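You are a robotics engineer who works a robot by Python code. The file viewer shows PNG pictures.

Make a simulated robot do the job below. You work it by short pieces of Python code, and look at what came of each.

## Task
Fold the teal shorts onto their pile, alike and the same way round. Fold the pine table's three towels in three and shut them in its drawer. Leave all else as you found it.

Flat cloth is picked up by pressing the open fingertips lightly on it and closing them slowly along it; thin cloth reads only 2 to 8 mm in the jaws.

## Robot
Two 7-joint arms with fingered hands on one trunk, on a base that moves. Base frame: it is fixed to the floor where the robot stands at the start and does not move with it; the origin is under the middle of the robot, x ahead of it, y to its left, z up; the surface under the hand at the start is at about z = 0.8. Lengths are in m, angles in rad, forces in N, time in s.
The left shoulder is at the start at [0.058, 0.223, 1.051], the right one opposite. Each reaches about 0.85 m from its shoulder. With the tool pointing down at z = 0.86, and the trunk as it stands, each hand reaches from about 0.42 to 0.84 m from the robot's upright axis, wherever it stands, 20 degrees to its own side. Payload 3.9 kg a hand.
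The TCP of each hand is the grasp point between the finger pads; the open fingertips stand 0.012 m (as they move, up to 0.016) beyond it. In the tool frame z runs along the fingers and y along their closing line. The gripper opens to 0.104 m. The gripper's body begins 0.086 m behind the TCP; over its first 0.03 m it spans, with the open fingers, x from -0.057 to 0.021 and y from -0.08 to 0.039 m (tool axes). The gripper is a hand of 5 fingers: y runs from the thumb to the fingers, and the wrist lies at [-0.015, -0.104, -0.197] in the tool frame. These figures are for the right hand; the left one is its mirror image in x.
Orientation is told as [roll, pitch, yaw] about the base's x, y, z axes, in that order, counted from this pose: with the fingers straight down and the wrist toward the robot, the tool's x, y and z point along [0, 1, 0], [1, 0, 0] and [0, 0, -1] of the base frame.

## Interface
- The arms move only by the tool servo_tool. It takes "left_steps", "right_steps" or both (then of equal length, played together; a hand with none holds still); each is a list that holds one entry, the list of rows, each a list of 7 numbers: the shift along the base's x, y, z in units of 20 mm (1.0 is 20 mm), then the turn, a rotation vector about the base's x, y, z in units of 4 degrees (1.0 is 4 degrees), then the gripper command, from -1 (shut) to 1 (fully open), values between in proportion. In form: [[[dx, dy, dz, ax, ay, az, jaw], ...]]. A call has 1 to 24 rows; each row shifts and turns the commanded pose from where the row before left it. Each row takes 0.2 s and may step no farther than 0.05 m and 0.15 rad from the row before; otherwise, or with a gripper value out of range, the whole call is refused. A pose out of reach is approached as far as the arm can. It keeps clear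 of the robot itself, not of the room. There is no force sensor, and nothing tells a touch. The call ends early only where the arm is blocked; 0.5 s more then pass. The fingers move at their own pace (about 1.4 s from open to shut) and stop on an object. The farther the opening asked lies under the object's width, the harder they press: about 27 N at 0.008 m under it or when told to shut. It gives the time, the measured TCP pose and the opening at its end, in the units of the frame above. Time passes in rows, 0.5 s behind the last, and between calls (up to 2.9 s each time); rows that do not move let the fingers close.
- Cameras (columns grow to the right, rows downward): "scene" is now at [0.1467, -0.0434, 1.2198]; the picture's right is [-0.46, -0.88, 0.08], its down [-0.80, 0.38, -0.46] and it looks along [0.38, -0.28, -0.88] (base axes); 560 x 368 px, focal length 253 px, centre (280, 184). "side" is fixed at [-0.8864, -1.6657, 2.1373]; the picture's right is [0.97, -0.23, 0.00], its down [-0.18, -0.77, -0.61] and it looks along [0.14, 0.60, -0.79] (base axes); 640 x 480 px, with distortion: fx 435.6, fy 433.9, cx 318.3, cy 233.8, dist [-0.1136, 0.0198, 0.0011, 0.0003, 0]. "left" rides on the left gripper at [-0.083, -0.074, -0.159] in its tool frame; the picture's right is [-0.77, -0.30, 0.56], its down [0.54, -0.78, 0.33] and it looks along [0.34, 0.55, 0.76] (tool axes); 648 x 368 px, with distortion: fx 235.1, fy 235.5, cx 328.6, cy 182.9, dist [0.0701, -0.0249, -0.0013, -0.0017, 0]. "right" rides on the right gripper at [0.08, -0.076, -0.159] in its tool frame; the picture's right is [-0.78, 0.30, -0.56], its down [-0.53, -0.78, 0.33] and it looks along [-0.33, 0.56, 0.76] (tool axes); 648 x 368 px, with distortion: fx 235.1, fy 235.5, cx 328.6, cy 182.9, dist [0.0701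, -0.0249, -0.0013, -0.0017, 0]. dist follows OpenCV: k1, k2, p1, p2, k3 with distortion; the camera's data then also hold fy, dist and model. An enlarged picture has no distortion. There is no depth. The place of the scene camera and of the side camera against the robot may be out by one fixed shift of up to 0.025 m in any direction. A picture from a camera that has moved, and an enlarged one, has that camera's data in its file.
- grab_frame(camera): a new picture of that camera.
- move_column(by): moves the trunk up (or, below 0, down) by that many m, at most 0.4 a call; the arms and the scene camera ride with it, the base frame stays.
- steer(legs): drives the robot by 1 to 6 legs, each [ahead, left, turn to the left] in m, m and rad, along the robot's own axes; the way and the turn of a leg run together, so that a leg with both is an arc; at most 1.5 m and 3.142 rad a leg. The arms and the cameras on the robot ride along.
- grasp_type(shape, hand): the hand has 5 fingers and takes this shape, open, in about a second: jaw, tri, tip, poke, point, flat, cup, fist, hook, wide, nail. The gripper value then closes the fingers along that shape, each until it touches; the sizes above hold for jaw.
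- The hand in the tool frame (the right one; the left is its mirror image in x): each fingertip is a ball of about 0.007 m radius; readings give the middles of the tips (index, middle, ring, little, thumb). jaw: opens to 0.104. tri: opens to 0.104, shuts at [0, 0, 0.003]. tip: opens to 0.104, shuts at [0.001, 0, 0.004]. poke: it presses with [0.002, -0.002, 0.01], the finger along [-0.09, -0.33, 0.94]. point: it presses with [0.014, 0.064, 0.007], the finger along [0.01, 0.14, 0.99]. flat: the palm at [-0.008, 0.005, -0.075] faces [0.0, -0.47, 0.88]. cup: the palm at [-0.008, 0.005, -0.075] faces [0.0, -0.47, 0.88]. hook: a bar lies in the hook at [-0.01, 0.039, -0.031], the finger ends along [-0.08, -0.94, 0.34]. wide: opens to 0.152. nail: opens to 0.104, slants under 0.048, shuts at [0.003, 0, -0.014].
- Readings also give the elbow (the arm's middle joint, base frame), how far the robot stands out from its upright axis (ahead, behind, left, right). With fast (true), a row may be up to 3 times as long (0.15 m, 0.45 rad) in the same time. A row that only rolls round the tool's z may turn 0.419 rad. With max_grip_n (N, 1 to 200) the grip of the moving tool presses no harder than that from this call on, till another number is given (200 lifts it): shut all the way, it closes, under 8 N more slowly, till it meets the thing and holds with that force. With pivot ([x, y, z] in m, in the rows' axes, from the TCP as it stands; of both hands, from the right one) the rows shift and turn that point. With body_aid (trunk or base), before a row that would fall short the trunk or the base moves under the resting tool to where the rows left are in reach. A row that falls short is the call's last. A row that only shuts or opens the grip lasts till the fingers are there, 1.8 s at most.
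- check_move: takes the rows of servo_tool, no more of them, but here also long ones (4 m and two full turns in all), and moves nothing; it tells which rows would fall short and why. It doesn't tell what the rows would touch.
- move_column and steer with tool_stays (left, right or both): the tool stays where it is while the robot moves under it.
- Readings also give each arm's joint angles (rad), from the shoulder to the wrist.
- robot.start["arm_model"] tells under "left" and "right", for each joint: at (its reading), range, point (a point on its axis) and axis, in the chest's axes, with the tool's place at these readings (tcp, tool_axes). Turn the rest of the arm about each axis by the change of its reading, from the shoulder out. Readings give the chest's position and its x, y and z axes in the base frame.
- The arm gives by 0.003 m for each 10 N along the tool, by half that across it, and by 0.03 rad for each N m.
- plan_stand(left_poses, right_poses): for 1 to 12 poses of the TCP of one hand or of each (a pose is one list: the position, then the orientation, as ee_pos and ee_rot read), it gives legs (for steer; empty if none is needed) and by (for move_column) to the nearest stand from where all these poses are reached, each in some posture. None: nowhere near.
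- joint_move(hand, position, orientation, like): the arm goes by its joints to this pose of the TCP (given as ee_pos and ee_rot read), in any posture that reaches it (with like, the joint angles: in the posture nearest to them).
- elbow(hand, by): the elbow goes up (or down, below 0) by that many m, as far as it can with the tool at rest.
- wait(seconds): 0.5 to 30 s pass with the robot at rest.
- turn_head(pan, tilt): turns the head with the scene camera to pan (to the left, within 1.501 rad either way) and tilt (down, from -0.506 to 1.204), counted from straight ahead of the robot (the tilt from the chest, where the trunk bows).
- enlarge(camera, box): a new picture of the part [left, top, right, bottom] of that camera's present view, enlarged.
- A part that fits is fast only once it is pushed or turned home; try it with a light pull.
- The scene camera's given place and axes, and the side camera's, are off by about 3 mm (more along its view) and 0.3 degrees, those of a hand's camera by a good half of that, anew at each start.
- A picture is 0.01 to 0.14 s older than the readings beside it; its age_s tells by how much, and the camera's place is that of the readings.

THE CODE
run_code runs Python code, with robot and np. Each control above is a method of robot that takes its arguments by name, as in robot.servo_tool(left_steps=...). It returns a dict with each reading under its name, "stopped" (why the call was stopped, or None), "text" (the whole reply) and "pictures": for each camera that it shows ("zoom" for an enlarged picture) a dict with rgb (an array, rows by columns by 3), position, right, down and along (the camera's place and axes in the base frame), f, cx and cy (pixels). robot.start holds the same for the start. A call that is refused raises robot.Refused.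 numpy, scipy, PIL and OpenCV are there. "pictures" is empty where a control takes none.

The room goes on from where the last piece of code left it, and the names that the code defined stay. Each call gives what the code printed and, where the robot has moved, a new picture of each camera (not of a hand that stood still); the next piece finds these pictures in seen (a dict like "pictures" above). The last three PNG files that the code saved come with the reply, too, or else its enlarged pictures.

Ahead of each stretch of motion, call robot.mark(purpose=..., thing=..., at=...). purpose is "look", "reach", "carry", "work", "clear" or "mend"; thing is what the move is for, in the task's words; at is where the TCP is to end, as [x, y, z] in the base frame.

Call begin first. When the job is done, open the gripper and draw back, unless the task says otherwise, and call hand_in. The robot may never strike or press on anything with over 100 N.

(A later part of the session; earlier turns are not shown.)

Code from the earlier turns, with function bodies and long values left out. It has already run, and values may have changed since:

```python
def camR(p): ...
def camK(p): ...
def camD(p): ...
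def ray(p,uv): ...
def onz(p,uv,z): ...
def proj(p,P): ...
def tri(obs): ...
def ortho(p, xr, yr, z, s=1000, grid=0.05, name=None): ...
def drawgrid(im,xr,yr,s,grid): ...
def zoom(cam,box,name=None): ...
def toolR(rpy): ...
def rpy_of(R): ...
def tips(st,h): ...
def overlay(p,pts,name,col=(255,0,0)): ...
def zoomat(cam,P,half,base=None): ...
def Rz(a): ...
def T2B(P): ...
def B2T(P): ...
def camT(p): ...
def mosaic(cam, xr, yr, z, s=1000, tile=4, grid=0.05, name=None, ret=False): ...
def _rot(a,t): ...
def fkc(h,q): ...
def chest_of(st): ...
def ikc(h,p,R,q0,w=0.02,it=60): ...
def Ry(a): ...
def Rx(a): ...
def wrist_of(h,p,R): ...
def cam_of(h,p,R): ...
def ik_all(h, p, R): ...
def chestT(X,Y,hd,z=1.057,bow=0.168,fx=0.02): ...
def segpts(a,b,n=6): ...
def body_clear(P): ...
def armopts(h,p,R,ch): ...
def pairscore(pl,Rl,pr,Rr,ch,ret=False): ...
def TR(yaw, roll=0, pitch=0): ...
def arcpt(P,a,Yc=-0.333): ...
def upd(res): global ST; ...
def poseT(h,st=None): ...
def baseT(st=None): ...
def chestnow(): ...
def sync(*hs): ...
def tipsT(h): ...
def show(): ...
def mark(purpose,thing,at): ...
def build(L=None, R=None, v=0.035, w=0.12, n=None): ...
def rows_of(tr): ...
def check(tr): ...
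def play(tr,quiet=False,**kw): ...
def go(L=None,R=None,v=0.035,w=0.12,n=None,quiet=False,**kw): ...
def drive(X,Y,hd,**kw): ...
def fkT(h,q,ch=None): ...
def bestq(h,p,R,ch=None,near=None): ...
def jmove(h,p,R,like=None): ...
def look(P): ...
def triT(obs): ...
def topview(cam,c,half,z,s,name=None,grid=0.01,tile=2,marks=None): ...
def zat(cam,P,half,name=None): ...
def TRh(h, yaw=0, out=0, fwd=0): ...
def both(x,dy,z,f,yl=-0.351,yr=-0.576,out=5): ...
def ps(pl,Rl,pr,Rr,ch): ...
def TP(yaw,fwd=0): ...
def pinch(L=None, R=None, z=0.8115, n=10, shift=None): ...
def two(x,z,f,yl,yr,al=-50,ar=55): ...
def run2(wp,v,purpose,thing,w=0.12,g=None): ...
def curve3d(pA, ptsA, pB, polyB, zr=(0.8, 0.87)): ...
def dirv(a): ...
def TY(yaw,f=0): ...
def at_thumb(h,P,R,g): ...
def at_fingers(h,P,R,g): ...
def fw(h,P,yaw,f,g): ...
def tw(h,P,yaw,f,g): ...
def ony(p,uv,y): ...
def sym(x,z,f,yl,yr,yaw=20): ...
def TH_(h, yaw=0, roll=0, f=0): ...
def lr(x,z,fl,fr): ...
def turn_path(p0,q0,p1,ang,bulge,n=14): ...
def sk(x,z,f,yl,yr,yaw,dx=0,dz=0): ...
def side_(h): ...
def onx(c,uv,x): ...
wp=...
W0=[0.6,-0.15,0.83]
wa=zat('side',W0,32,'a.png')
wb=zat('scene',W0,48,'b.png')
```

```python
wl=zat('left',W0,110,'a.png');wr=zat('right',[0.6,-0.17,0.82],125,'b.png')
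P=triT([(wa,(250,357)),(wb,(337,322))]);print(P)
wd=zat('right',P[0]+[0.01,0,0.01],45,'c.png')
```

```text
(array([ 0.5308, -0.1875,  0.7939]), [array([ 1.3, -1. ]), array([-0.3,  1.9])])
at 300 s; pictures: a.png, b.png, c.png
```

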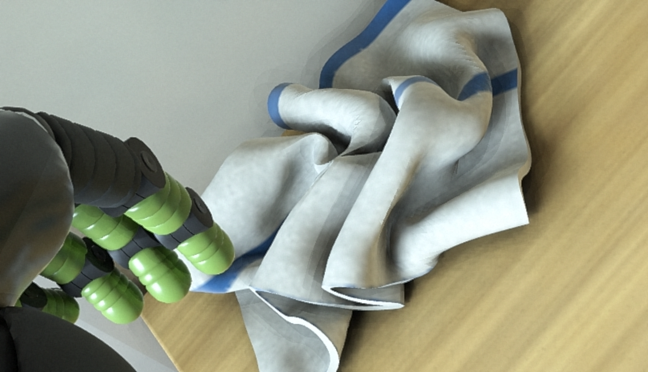

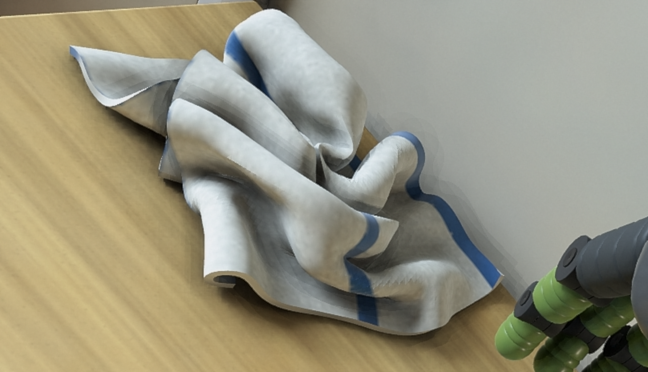

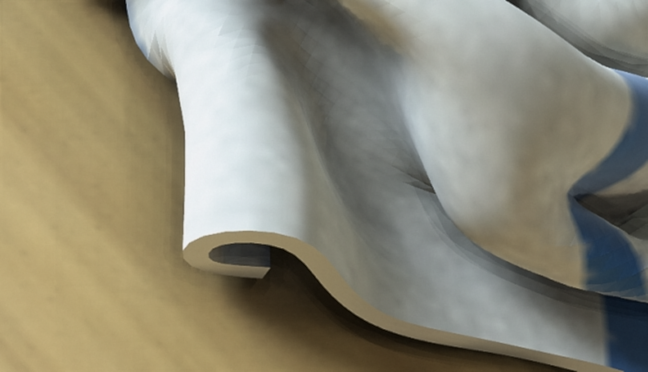

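```python
print('roll out',triT([(wd,(186,252)),(wl,(527,222)),(wb,(335,308))]))
print('roll top',triT([(wd,(245,232)),(wb,(352,281))]))
print('tip',triT([(wd,(266,273)),(wb,(350,312))]))
print('stripe',triT([(wr,(368,327)),(wl,(517,78)),(wb,(470,254))]))
print('blue',triT([(wr,(503,277)),(wb,(535,130)),(wa,(583,352))]))
print('left tip',triT([(wr,(71,47)),(wb,(46,258)),(wa,(102,209))]))
curve3d(wr,[(207,277),(225,271),(243,276),(265,298),(300,313),(350,322),(415,334),(445,325),(455,314),(480,297),(500,283)],wb,[(335,315),(340,295),(352,283),(368,283),(385,295),(400,295),(440,278),(480,260),(515,238),(534,208),(531,195),(536,160),(535,132)],zr=(0.795,0.87))
mosaic('scene',(0.45,0.75),(-0.35,0.02),0.815,s=2200,tile=5,name='a.png')
```

```text
roll out (array([ 0.4988, -0.1895,  0.8225]), [array([ -1.2, -24.9]), array([ 1.1, -4.8]), array([2.4, 8.5])])
roll top (array([ 0.4961, -0.1987,  0.8431]), [array([ -2.8, -22.9]), array([6.2, 5.6])])
tip (array([ 0.5139, -0.1973,  0.8123]), [array([ -2.4, -16.5]), array([4.9, 4.2])])
stripe (array([ 0.5619, -0.2545,  0.8167]), [array([-0.2, -9.6]), array([ 1.7, -2.8]), array([4.9, 8.2])])
blue (array([ 0.685 , -0.2859,  0.8194]), [array([ 1.5, -2.8]), array([1.7, 8.9]), array([ 2.6, -4.3])])
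left tip (array([ 0.5454, -0.0322,  0.8044]), [array([ 2.1, -4.4]), array([ 2.6, 10.1]), array([ 2.2, -4.2])])
(207, 277) [ 0.4732 -0.2072  0.8593] 0.2
(225, 271) [ 0.4881 -0.2049  0.8502] 0.1
(243, 276) [ 0.5014 -0.2068  0.8389] 0.1
(265, 298) [ 0.5054 -0.2203  0.8346] 0.2
(300, 313) [ 0.5078 -0.2379  0.8443] 0.3
(350, 322) [ 0.5325 -0.2543  0.8379] 0.3
(415, 334) [ 0.5377 -0.2822  0.8636] 11.1
(445, 325) [ 0.5947 -0.2871  0.8277] 10.0
(455, 314) [ 0.625  -0.2851  0.8116] 0.1
(480, 297) [ 0.6736 -0.2865  0.7966] 0.1
(500, 283) [ 0.6994 -0.2882  0.7993] 0.1
at 300 s; pictures: a.png
```

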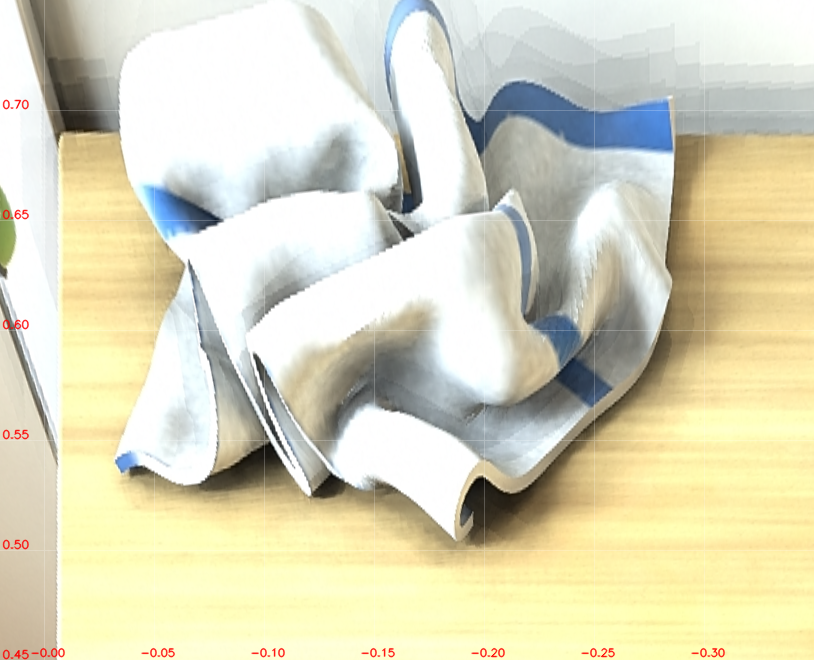

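```python
we=zat('side',[0.52,-0.19,0.81],14,'a.png');wf=zat('left',[0.52,-0.18,0.81],40,'b.png')
print('stripe',triT([(wr,(368,327)),(wl,(517,78))]))
print('left tip',triT([(wr,(71,47)),(wa,(102,209))]))
print('blue',triT([(wr,(503,277)),(wa,(583,352))]))
```

```text
stripe (array([ 0.5685, -0.2576,  0.806 ]), [array([ 2.2, -1.9]), array([2.7, 1.8])])
left tip (array([ 0.5441, -0.033 ,  0.8021]), [array([0. , 0.1]), array([-0.1,  0.2])])
blue (array([ 0.6838, -0.2867,  0.8172]), [array([-0.2,  0.2]), array([ 0.3, -0. ])])
at 300 s; pictures: a.png, b.png
```

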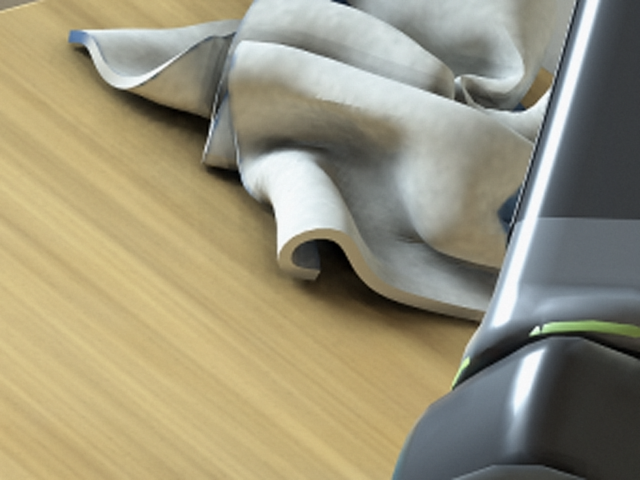

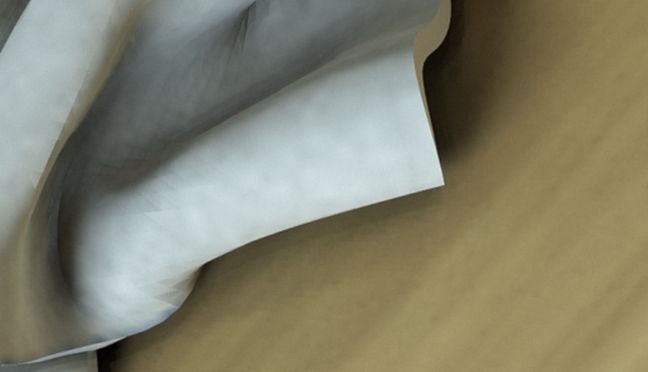

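```python
print('tip',triT([(wd,(263,278)),(we,(315,279))]))
print('out',triT([(wd,(183,252)),(we,(278,259)),(wf,(444,185))]))
print('out2',triT([(wd,(183,252)),(wf,(444,185))]))
print('top',triT([(wd,(245,231)),(we,(320,229))]))
print('dip',triT([(wd,(385,324)),(we,(385,293))]))
for uv in [(444,185),(300,226),(200,267),(130,338)]: print([onz(camT(wf),uv,z).round(3) for z in (0.808,0.815)])
```

```text
tip (array([ 0.5178, -0.1968,  0.8009]), [array([-3.1, -0.5]), array([1.5, 0.5])])
out (array([ 0.503 , -0.1895,  0.81  ]), [array([1.3, 2.8]), array([ 4. , -2.2]), array([2.8, 8.9])])
out2 (array([ 0.5021, -0.1898,  0.8127]), [array([ 2.5, -1.8]), array([2.9, 2. ])])
top (array([ 0.5065, -0.1959,  0.8245]), [array([2. , 0.6]), array([-1.2,  0.3])])
dip (array([ 0.5289, -0.2182,  0.8052]), [array([-1.7, -0. ]), array([0.8, 0.4])])
[array([ 0.506, -0.191,  0.808]), array([ 0.501, -0.189,  0.815])]
[array([ 0.522, -0.173,  0.808]), array([ 0.517, -0.171,  0.815])]
[array([ 0.532, -0.157,  0.808]), array([ 0.527, -0.156,  0.815])]
[array([ 0.533, -0.139,  0.808]), array([ 0.528, -0.139,  0.815])]
at 300 s; pictures: none, as the robot has not moved
```

```python
Rw=TY(-32,18);PW=np.array([0.5185,-0.1845,0.8195])
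L=[([0.50,-0.16,0.895],TY(-29,16),0.045),(PW+[0,0,0.028],Rw,0.04),(PW,Rw,0.04)]
tr=build(L=L,v=[0.035,0.02,0.01]);c=check(tr)
if 'fall short' not in c['text']:
    mark('reach','white towel',PW);play(tr);print(tipsT('left'))
    zat('right',PW,60,'a.png');zat('left',PW,70,'b.png');zat('scene',PW,30,'c.png')
```

```text
check: every row is in reach
left fingertips at the last pose, as now bent (base frame): [[0.831, -0.012, 0.826], [0.837, 0.004, 0.826], [0.843, 0.02, 0.83], [0.847, 0.035, 0.842], [0.766, 0.021, 0.804]]
left [ 0.5187 -0.1852  0.8203] [ -0.1 -17.9 -31.8] w 0.0399 err [ 0.0002 -0.0007  0.0008] q [1.384, 0.208, -0.941, 0.815, 1.056, -0.744, -0.141] elb [0.11 0.03 0.95]
right [ 0.4437 -0.3333  0.9621] [  0.1 -11.8  21.7] w 0.0578 err [ 0.0002 -0.0007 -0.0002] q [1.56, 0.398, -0.974, 1.306, 0.93, -1.227, 0.379] elb [ 0.1  -0.58  1.01]
base -0.26 -0.244 -0.3 chest [-0.236 -0.242  1.058] bow 0.168 t 302.5 stopped None
[[ 0.5381 -0.2051  0.825 ]
 [ 0.5475 -0.1897  0.8245]
 [ 0.5566 -0.1749  0.8281]
 [ 0.5629 -0.1619  0.8409]
 [ 0.4968 -0.1725  0.8092]]
at 303 s; pictures: scene, left, side, a.png, b.png, c.png
```

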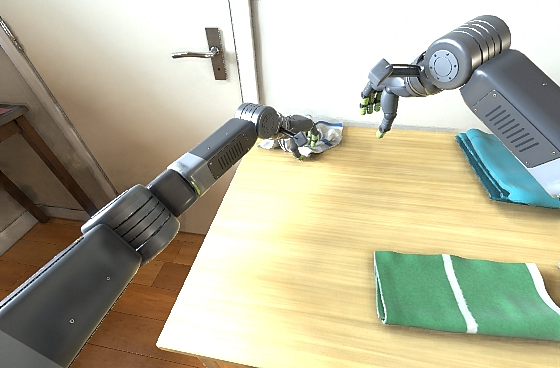

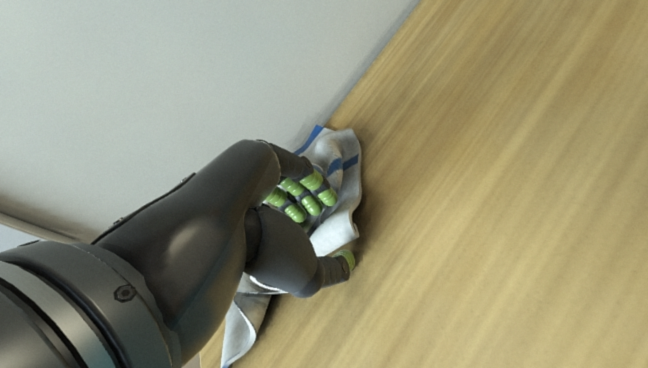

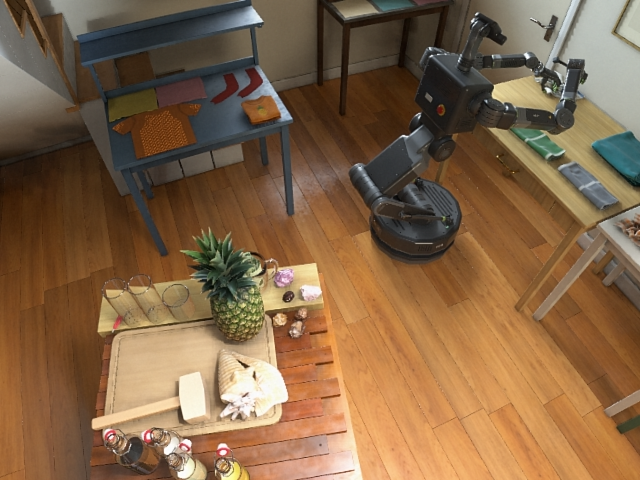

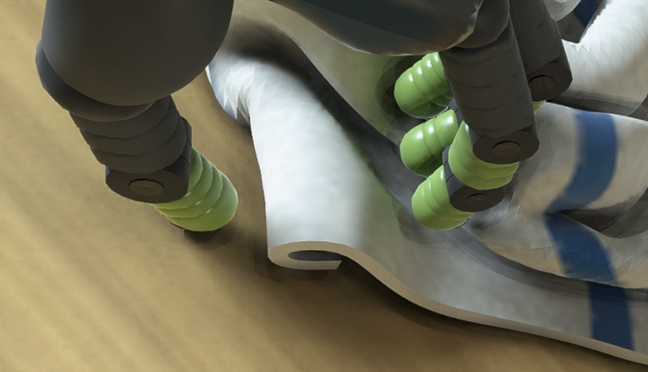

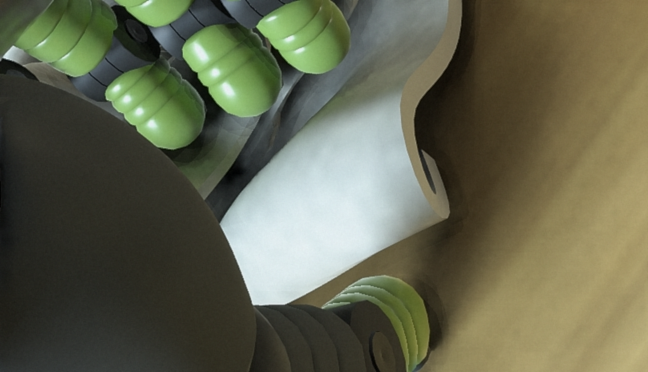

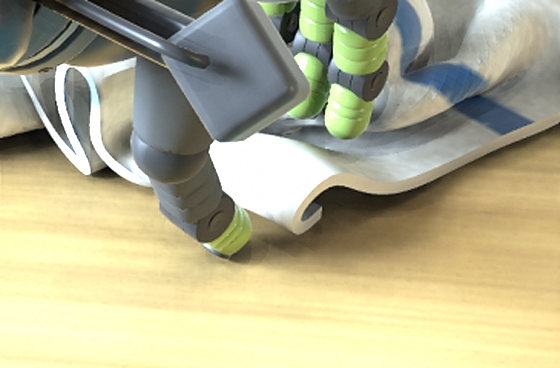

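```python
go(L=[([0.517,-0.1835,0.8158],TY(-32,14),0.028),([0.516,-0.183,0.8135],TY(-32,14),0.012),([0.516,-0.183,0.813],TY(-32,14),0.0)],n=9);print(tipsT('left'))
zat('right',PW,60,'a.png');zat('left',PW,70,'b.png');zat('scene',PW,30,'c.png')
```

```text
left [ 0.5168 -0.184   0.8146] [  0.3 -14.2 -31.9] w 0.0073 err [ 0.0008 -0.001   0.0016] q [1.412, 0.178, -0.951, 0.752, 1.063, -0.798, -0.161] elb [0.11 0.02 0.96]
right [ 0.4438 -0.3334  0.9619] [  0.1 -11.8  21.7] w 0.0578 err [ 0.0003 -0.0009 -0.0004] q [1.56, 0.398, -0.974, 1.306, 0.93, -1.227, 0.379] elb [ 0.1  -0.58  1.01]
base -0.26 -0.244 -0.3 chest [-0.236 -0.242  1.058] bow 0.168 t 305.3 stopped None
[[ 0.5234 -0.1953  0.8136]
 [ 0.5312 -0.1798  0.8142]
 [ 0.5381 -0.1645  0.8156]
 [ 0.5437 -0.1496  0.8286]
 [ 0.5127 -0.1832  0.813 ]]
at 306 s; pictures: scene, left, side, a.png, b.png, c.png
```

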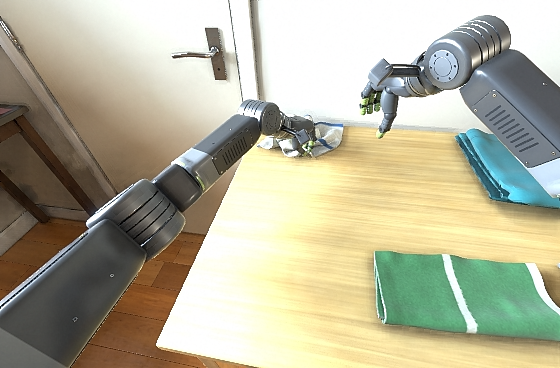

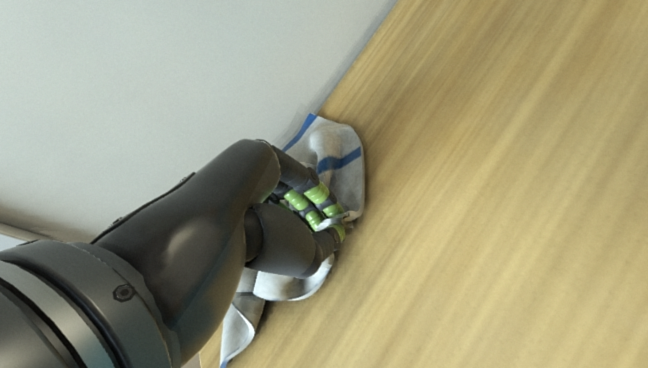

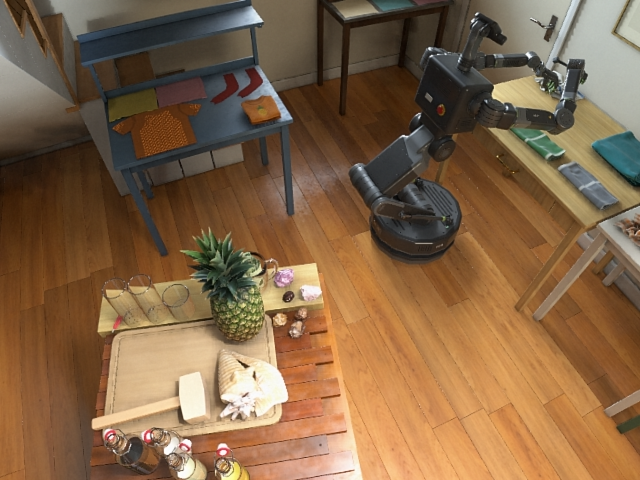

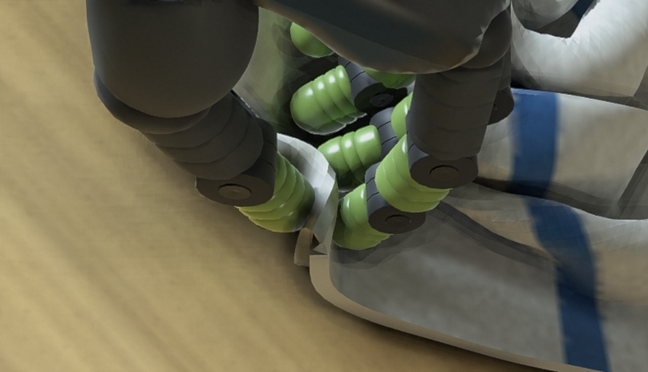

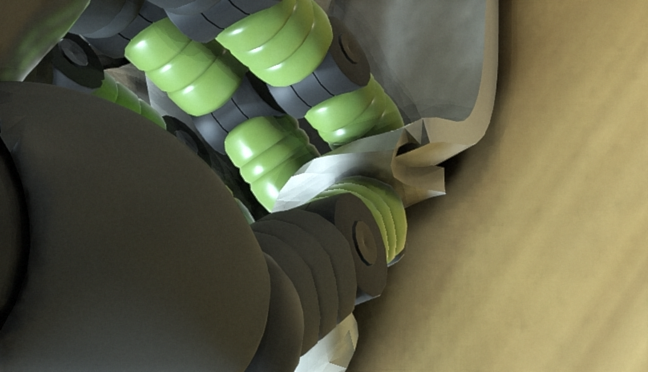

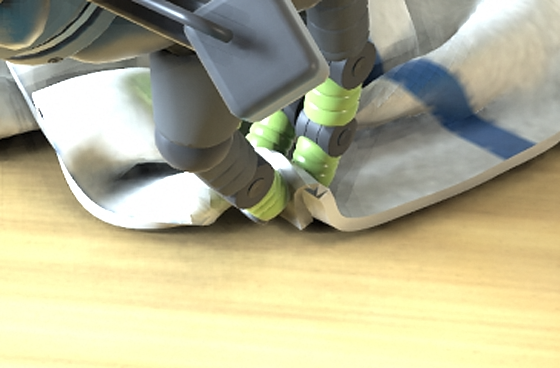

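```python
L=[([0.508,-0.183,0.832],TY(-31,16)),([0.44,-0.18,0.842],TY(-28,20)),([0.29,-0.165,0.842],TY(-25,26))]
tr=build(L=L,v=[0.012,0.025,0.03]);c=check(tr)
if 'fall short' not in c['text']:
    mark('work','white towel',L[-1][0]);play(tr)
    mosaic('scene',(0.2,0.72),(-0.42,0.05),0.81,s=1600,tile=4,name='a.png');zat('right',[0.45,-0.17,0.81],170,'b.png');zat('side',[0.45,-0.17,0.81],45,'c.png')
```

```text
check: every row is in reach
left fingertips at the last pose, as now bent (base frame): [[0.58, -0.024, 0.842], [0.583, -0.006, 0.843], [0.583, 0.011, 0.844], [0.582, 0.027, 0.855], [0.566, -0.014, 0.838]]
left [ 0.291  -0.1645  0.8408] [ -0.3 -26.  -24.8] w 0.005 err [ 0.001   0.0005 -0.0012] q [0.963, 0.705, -0.92, 2.121, 0.386, -1.07, 0.78] elb [-0.    0.18  0.88]
right [ 0.4439 -0.3327  0.9619] [  0.  -11.8  21.7] w 0.0578 err [ 0.0004 -0.0001 -0.0004] q [1.56, 0.396, -0.974, 1.302, 0.932, -1.225, 0.377] elb [ 0.1  -0.58  1.01]
base -0.26 -0.244 -0.3 chest [-0.236 -0.241  1.058] bow 0.167 t 308.8 stopped None
at 309 s; pictures: scene, left, side, a.png, b.png, c.png
```

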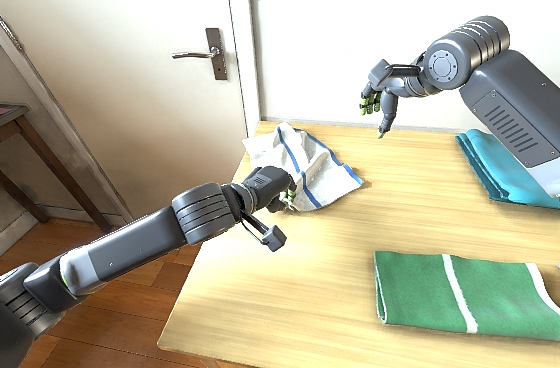

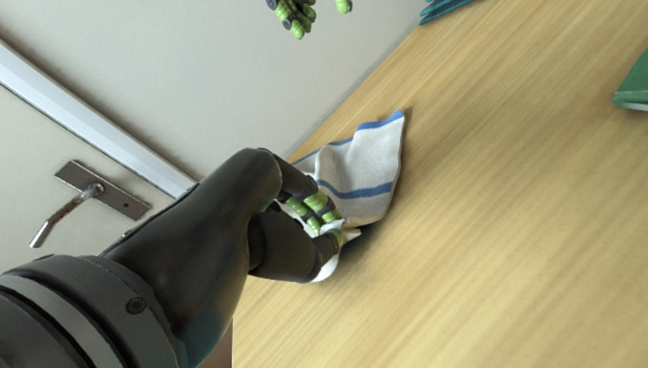

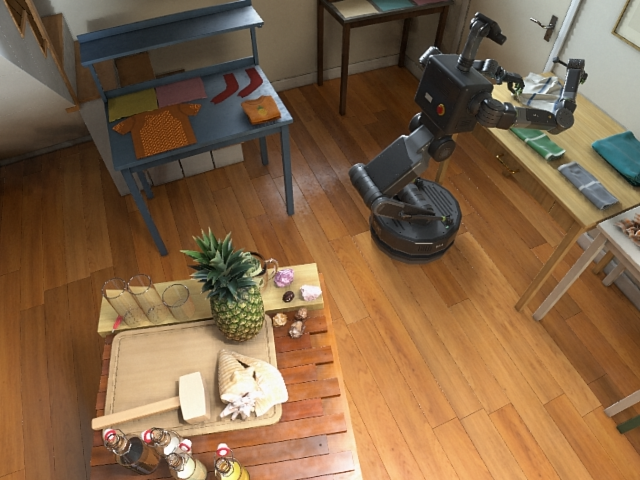

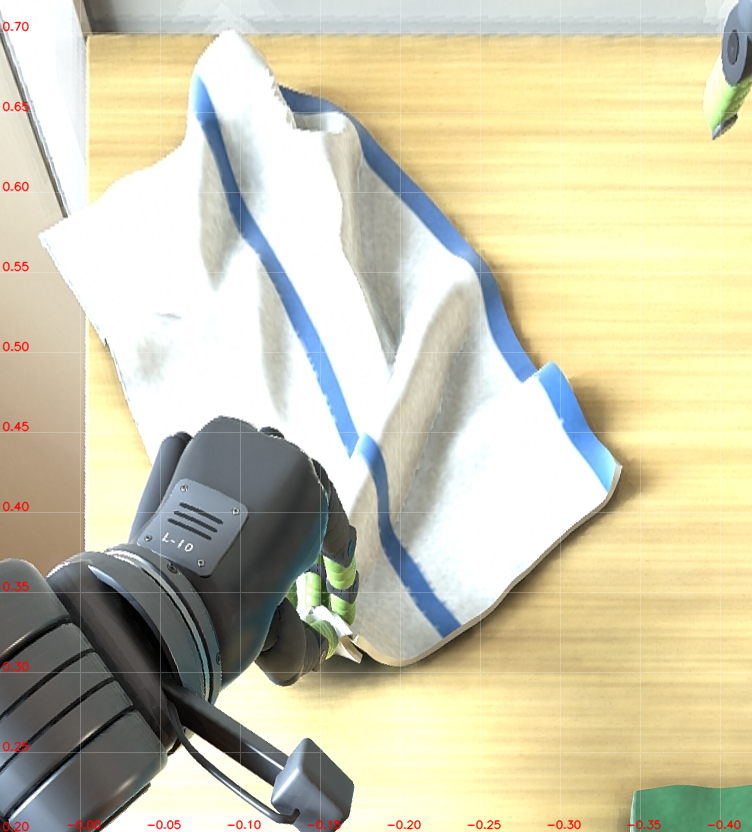

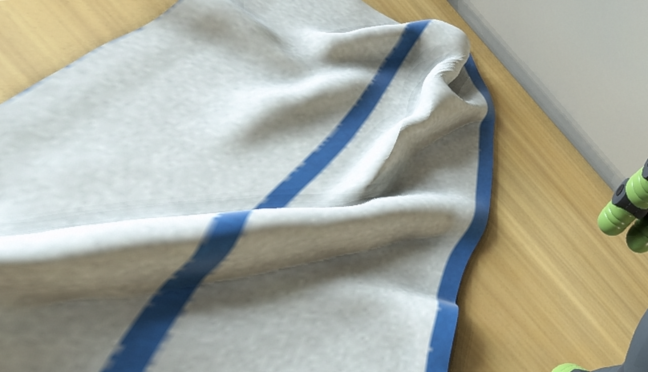

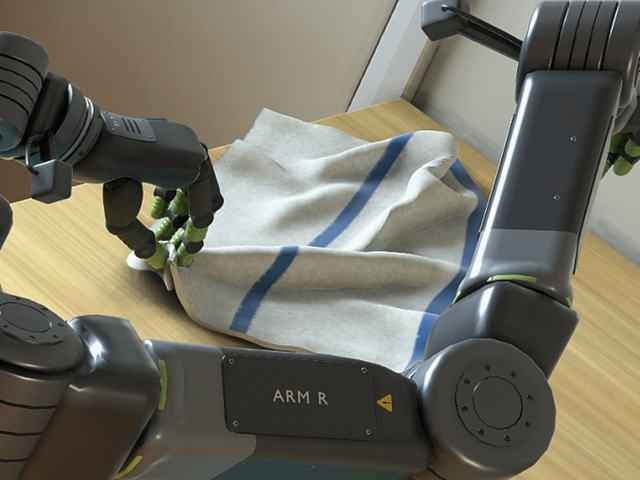

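```python
B0=[0.42,-0.325,0.812]
a=zat('left',B0,45,'a.png');b=zat('scene',B0,22,'b.png');c_=robot.grab_frame(camera='right')['pictures']['right'];print(proj(camT(c_),np.array([B0])));c_=zat('right',B0,70,'c.png')
```

```text
[[227.4008 288.5009]]
at 309 s; pictures: a.png, b.png, c.png
```

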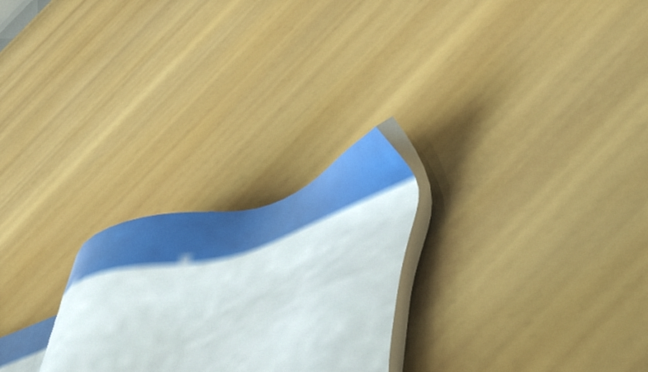

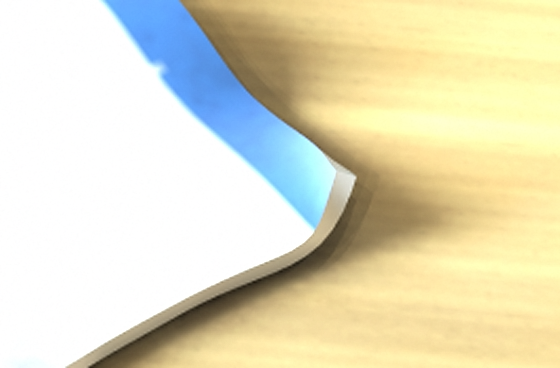

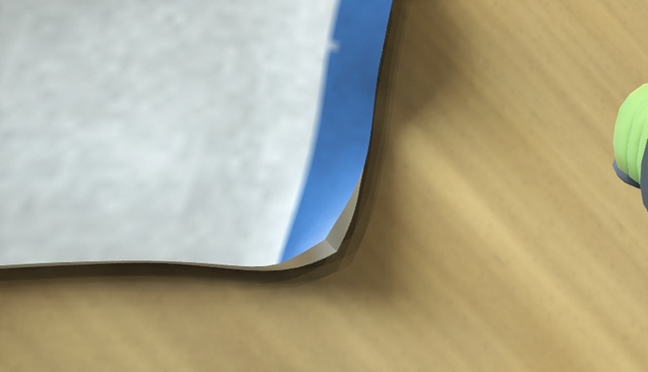

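```python
print('tip top',triT([(a,(377,127)),(c_,(326,239))]),triT([(a,(377,127)),(c_,(326,239)),(b,(337,172))])[0])
print('tip bot',triT([(a,(393,118)),(c_,(338,251))]))
print('stripe',triT([(a,(415,177)),(c_,(279,263))]))
print('mark',triT([(a,(186,259)),(c_,(334,45))]))
curve3d(c_,[(345,205),(360,175),(370,145),(378,90)],a,[(377,127),(340,155),(305,185),(270,205),(230,211),(170,212),(120,222),(85,240)],zr=(0.795,0.85))
curve3d(c_,[(250,266),(200,263),(100,263)],a,[(415,177),(418,200),(408,245),(397,290),(390,368)],zr=(0.795,0.85))
```

```text
tip top (array([ 0.4111, -0.3336,  0.8182]), [array([-2.6,  1.6]), array([0.3, 2.4])]) [ 0.4115 -0.3328  0.8208]
tip bot (array([ 0.4118, -0.3376,  0.8168]), [array([-2.1,  1.3]), array([0.2, 1.9])])
stripe (array([ 0.4038, -0.3306,  0.8091]), [array([-2.5,  1.5]), array([0.2, 2.3])])
mark (array([ 0.4444, -0.3019,  0.8123]), [array([-2.9,  1.5]), array([0.4, 2.6])])
(345, 205) [ 0.4204 -0.3313  0.8146] 0.8
(360, 175) [ 0.4286 -0.3293  0.8115] 0.3
(370, 145) [ 0.436  -0.3261  0.8091] 0.2
(378, 90) [ 0.4457 -0.3175  0.8111] 0.6
(250, 266) [ 0.4004 -0.3262  0.806 ] 0.3
(200, 263) [ 0.394  -0.3178  0.8056] 0.5
(100, 263) [ 0.381  -0.3028  0.806 ] 0.4
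at 309 s; pictures: none, as the robot has not moved
```

```python
F=np.array([0.4235,-0.310,0.812])
R=[([0.425,-0.332,0.90],TY(48,9),0.045),fw('right',F+[0,0,0.028],67,6,0.038),fw('right',F,68,6,0.038)]
tr=build(R=R,v=[0.03,0.02,0.009],w=0.135);c=check(tr)
if 'fall short' not in c['text']:
    mark('reach','white towel',R[-1][0]);play(tr);print(tipsT('right'))
    zat('left',B0,55,'a.png');zat('scene',B0,26,'b.png');zat('right',B0,70,'c.png')
```

```text
check: every row is in reach
right fingertips at the last pose, as now bent (base frame): [[0.721, -0.121, 0.812], [0.738, -0.124, 0.812], [0.755, -0.127, 0.816], [0.77, -0.129, 0.828], [0.712, -0.194, 0.805]]
left [ 0.2905 -0.1645  0.8411] [ -0.2 -26.  -24.8] w 0.005 err [ 0.0005  0.0005 -0.0009] q [0.962, 0.705, -0.922, 2.121, 0.384, -1.068, 0.78] elb [-0.    0.18  0.88]
right [ 0.4111 -0.3331  0.8154] [ 0.1 -6.1 68. ] w 0.0385 err [-0.0002  0.0004  0.0021] q [1.37, 0.333, -0.885, 0.939, 1.482, -1.236, -0.812] elb [ 0.1  -0.56  0.95]
base -0.26 -0.244 -0.3 chest [-0.237 -0.241  1.058] bow 0.166 t 311.1 stopped None
[[ 0.4158 -0.3065  0.8144]
 [ 0.4316 -0.3128  0.8138]
 [ 0.4459 -0.3185  0.8183]
 [ 0.4618 -0.3241  0.8302]
 [ 0.4016 -0.3579  0.8093]]
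at 311 s; pictures: scene, right, side, a.png, b.png, c.png
```

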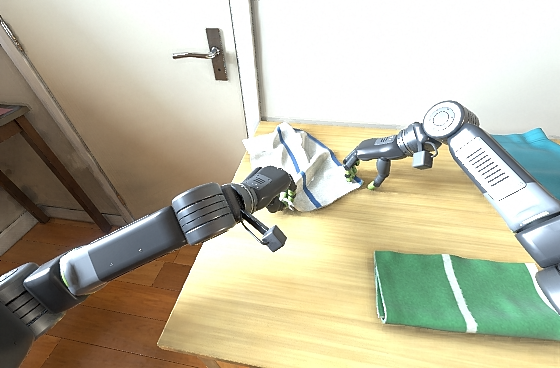

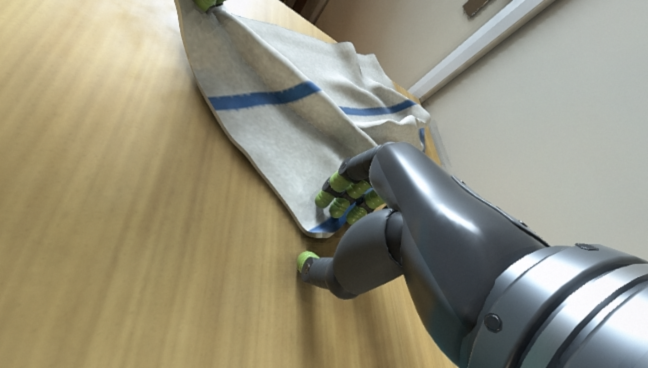

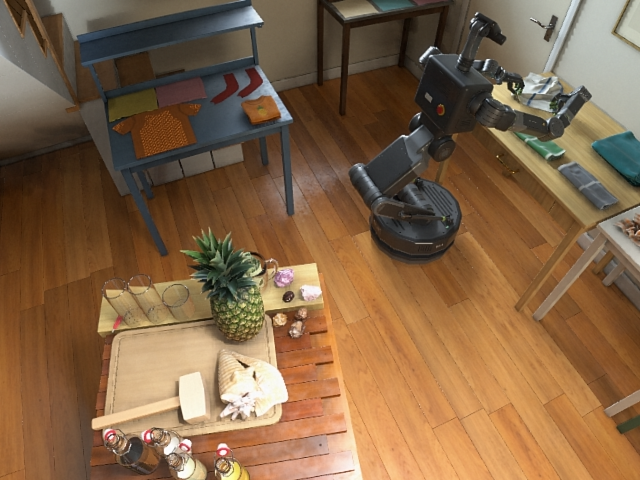

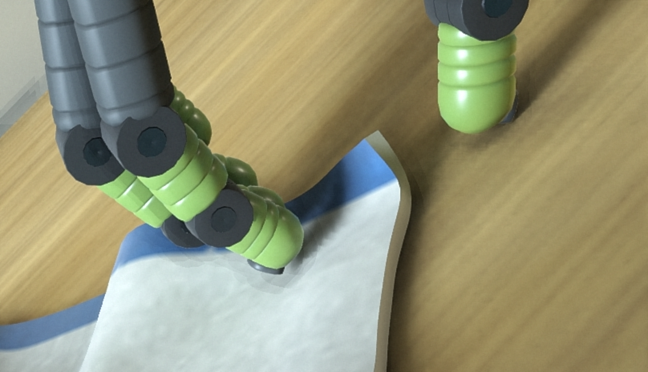

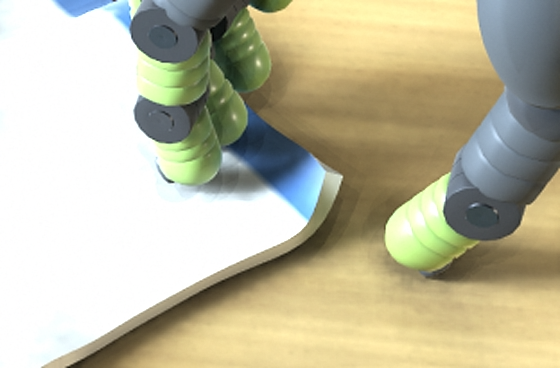

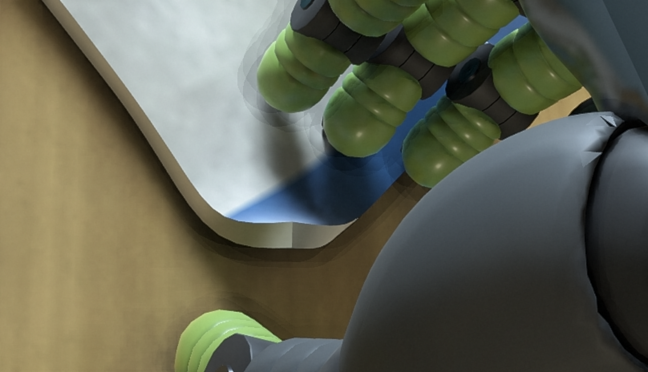

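```python
go(R=[fw('right',F,68,6,0.018),fw('right',F+[0,0,0.0005],68,8,0.0)],n=10);print(tipsT('right'))
zat('left',B0,55,'a.png');zat('scene',B0,26,'b.png');zat('right',B0,70,'c.png')
```

```text
left [ 0.2908 -0.1646  0.8408] [ -0.3 -26.  -24.8] w 0.005 err [ 0.0008  0.0004 -0.0012] q [0.962, 0.705, -0.92, 2.121, 0.384, -1.07, 0.78] elb [-0.    0.18  0.88]
right [ 0.4191 -0.3162  0.8149] [-0.1 -8.1 68. ] w 0.0061 err [ 0.0008 -0.0002 -0.0006] q [1.37, 0.295, -0.871, 0.899, 1.484, -1.204, -0.834] elb [ 0.1  -0.55  0.95]
base -0.26 -0.244 -0.3 chest [-0.236 -0.241  1.058] bow 0.167 t 314.3 stopped None
[[ 0.4187 -0.3014  0.8133]
 [ 0.4329 -0.311   0.8121]
 [ 0.4458 -0.3208  0.8159]
 [ 0.4601 -0.3277  0.8276]
 [ 0.416  -0.3175  0.8151]]
at 314 s; pictures: scene, right, side, a.png, b.png, c.png
```

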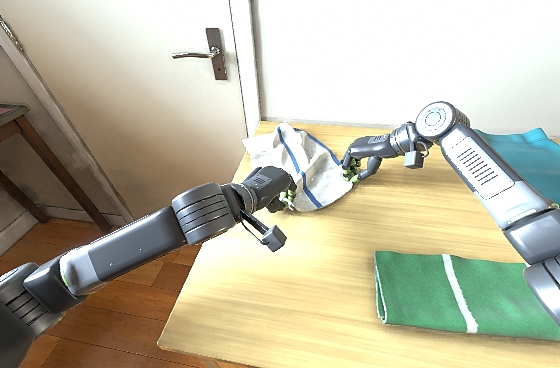

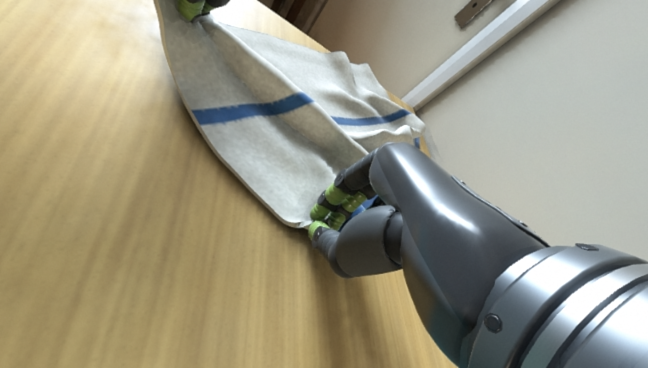

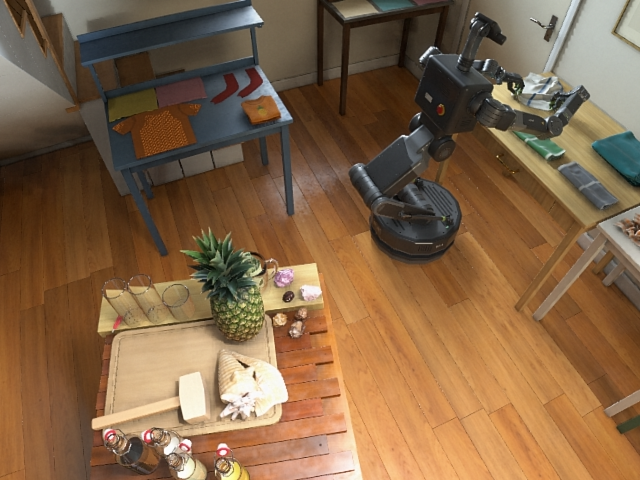

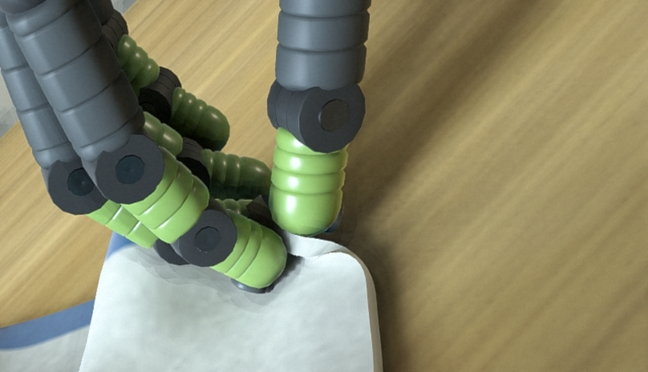

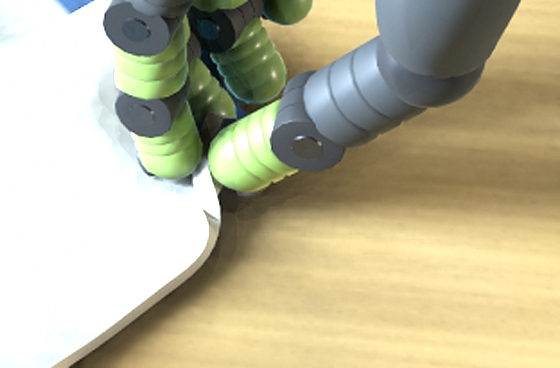

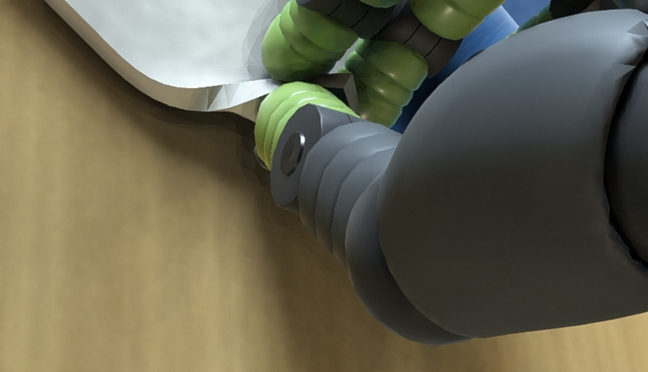

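```python
L=[([0.29,-0.16,0.848],TY(-25,26)),([0.285,-0.14,0.87],TY(-25,24)),([0.27,-0.117,0.90],TY(-25,22))]
R=[([0.408,-0.318,0.836],TY(64,9)),([0.35,-0.328,0.868],TY(50,15)),([0.27,-0.335,0.90],TY(33,22))]
tr=build(L=L,R=R,v=[0.01,0.02,0.025]);c=check(tr)
if 'fall short' not in c['text']:
    mark('work','white towel',R[-1][0]);play(tr)
    zat('left',poseT('right')[0],60,'a.png');zat('right',poseT('left')[0],60,'b.png');zoom('scene',[220,100,420,232],'c.png')
```

```text
check: every row is in reach
left fingertips at the last pose, as now bent (base frame): [[0.553, 0.022, 0.899], [0.556, 0.038, 0.899], [0.553, 0.055, 0.9], [0.553, 0.071, 0.912], [0.538, 0.031, 0.896]]
right fingertips at the last pose, as now bent (base frame): [[0.587, -0.172, 0.9], [0.596, -0.186, 0.899], [0.603, -0.201, 0.901], [0.611, -0.214, 0.913], [0.578, -0.185, 0.898]]
left [ 0.2705 -0.1169  0.899 ] [ -0. -22. -25.] w 0.005 err [ 0.0005  0.0001 -0.001 ] q [1.089, 0.85, -0.824, 2.213, 0.691, -1.185, 0.716] elb [-0.01  0.22  0.92]
right [ 0.2704 -0.3347  0.8984] [  0.3 -22.2  32.9] w 0.0058 err [ 0.0004  0.0003 -0.0016] q [1.093, 0.764, -0.819, 2.152, 0.775, -1.131, 0.567] elb [ 0.   -0.68  0.91]
base -0.26 -0.244 -0.3 chest [-0.237 -0.242  1.057] bow 0.167 t 316.9 stopped None
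at 317 s; pictures: scene, right, left, side, a.png, b.png, c.png
```

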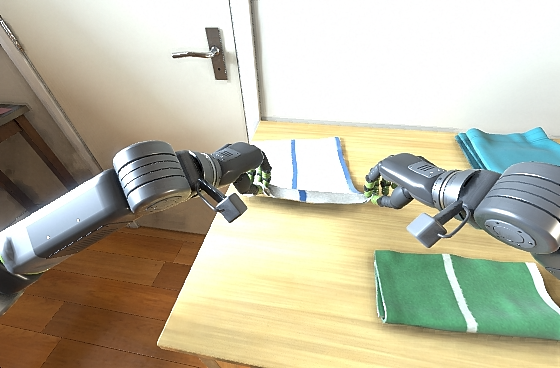

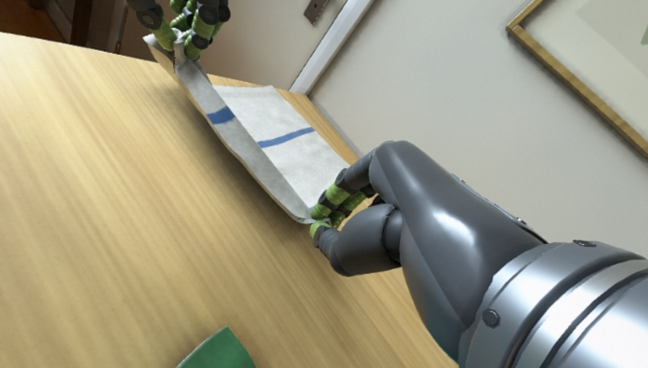

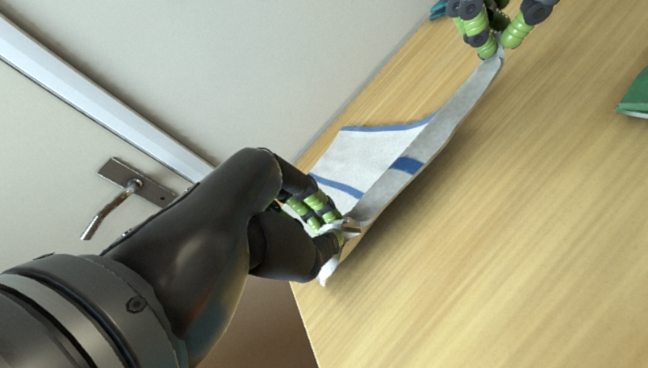

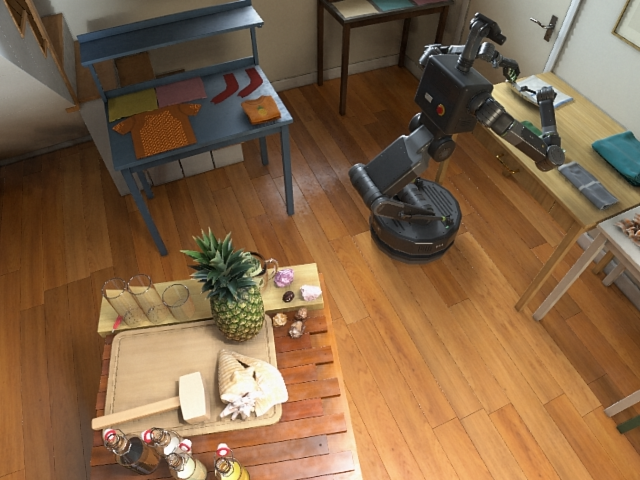

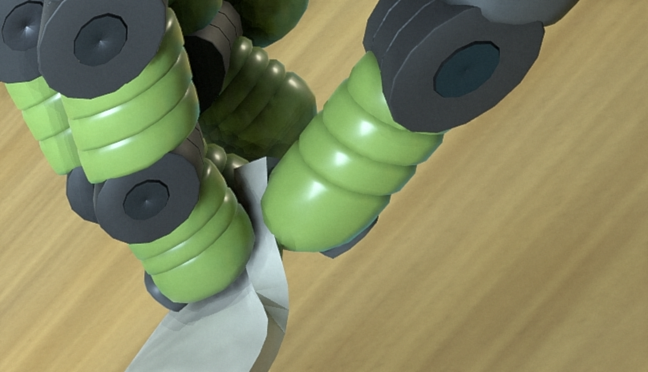

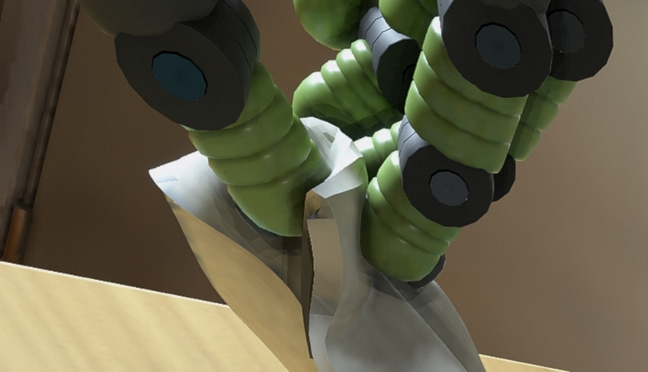

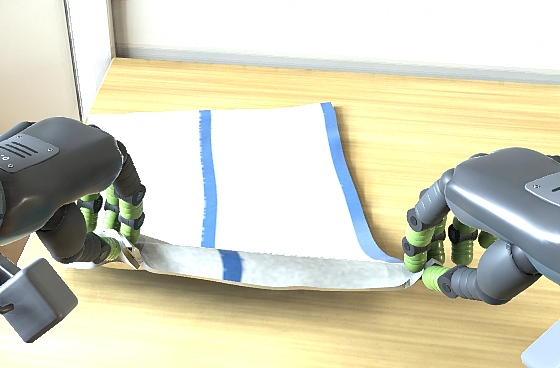

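```python
mark('work','white towel',[0.045,-0.281,0.90]);drive(-0.485,-0.19,0)
mosaic('scene',(-0.05,0.5),(-0.42,0.1),0.805,s=1400,tile=3,name='a.png');zat('side',[0.15,-0.17,0.85],55,'c.png')
```

```text
left [ 0.0465 -0.0595  0.8986] [ -0.  -22.  -24.6] w 0.005 err [0. 0. 0.] q [1.089, 0.85, -0.824, 2.211, 0.691, -1.185, 0.716] elb [-0.23  0.27  0.92]
right [ 0.0481 -0.2775  0.8982] [  0.2 -22.   33.3] w 0.0058 err [0. 0. 0.] q [1.094, 0.766, -0.819, 2.149, 0.78, -1.131, 0.564] elb [-0.22 -0.63  0.92]
base -0.48 -0.186 -0.4 chest [-0.46  -0.187  1.057] bow 0.168 t 319.4 stopped None
at 319 s; pictures: scene, right, left, side, a.png, c.png
```

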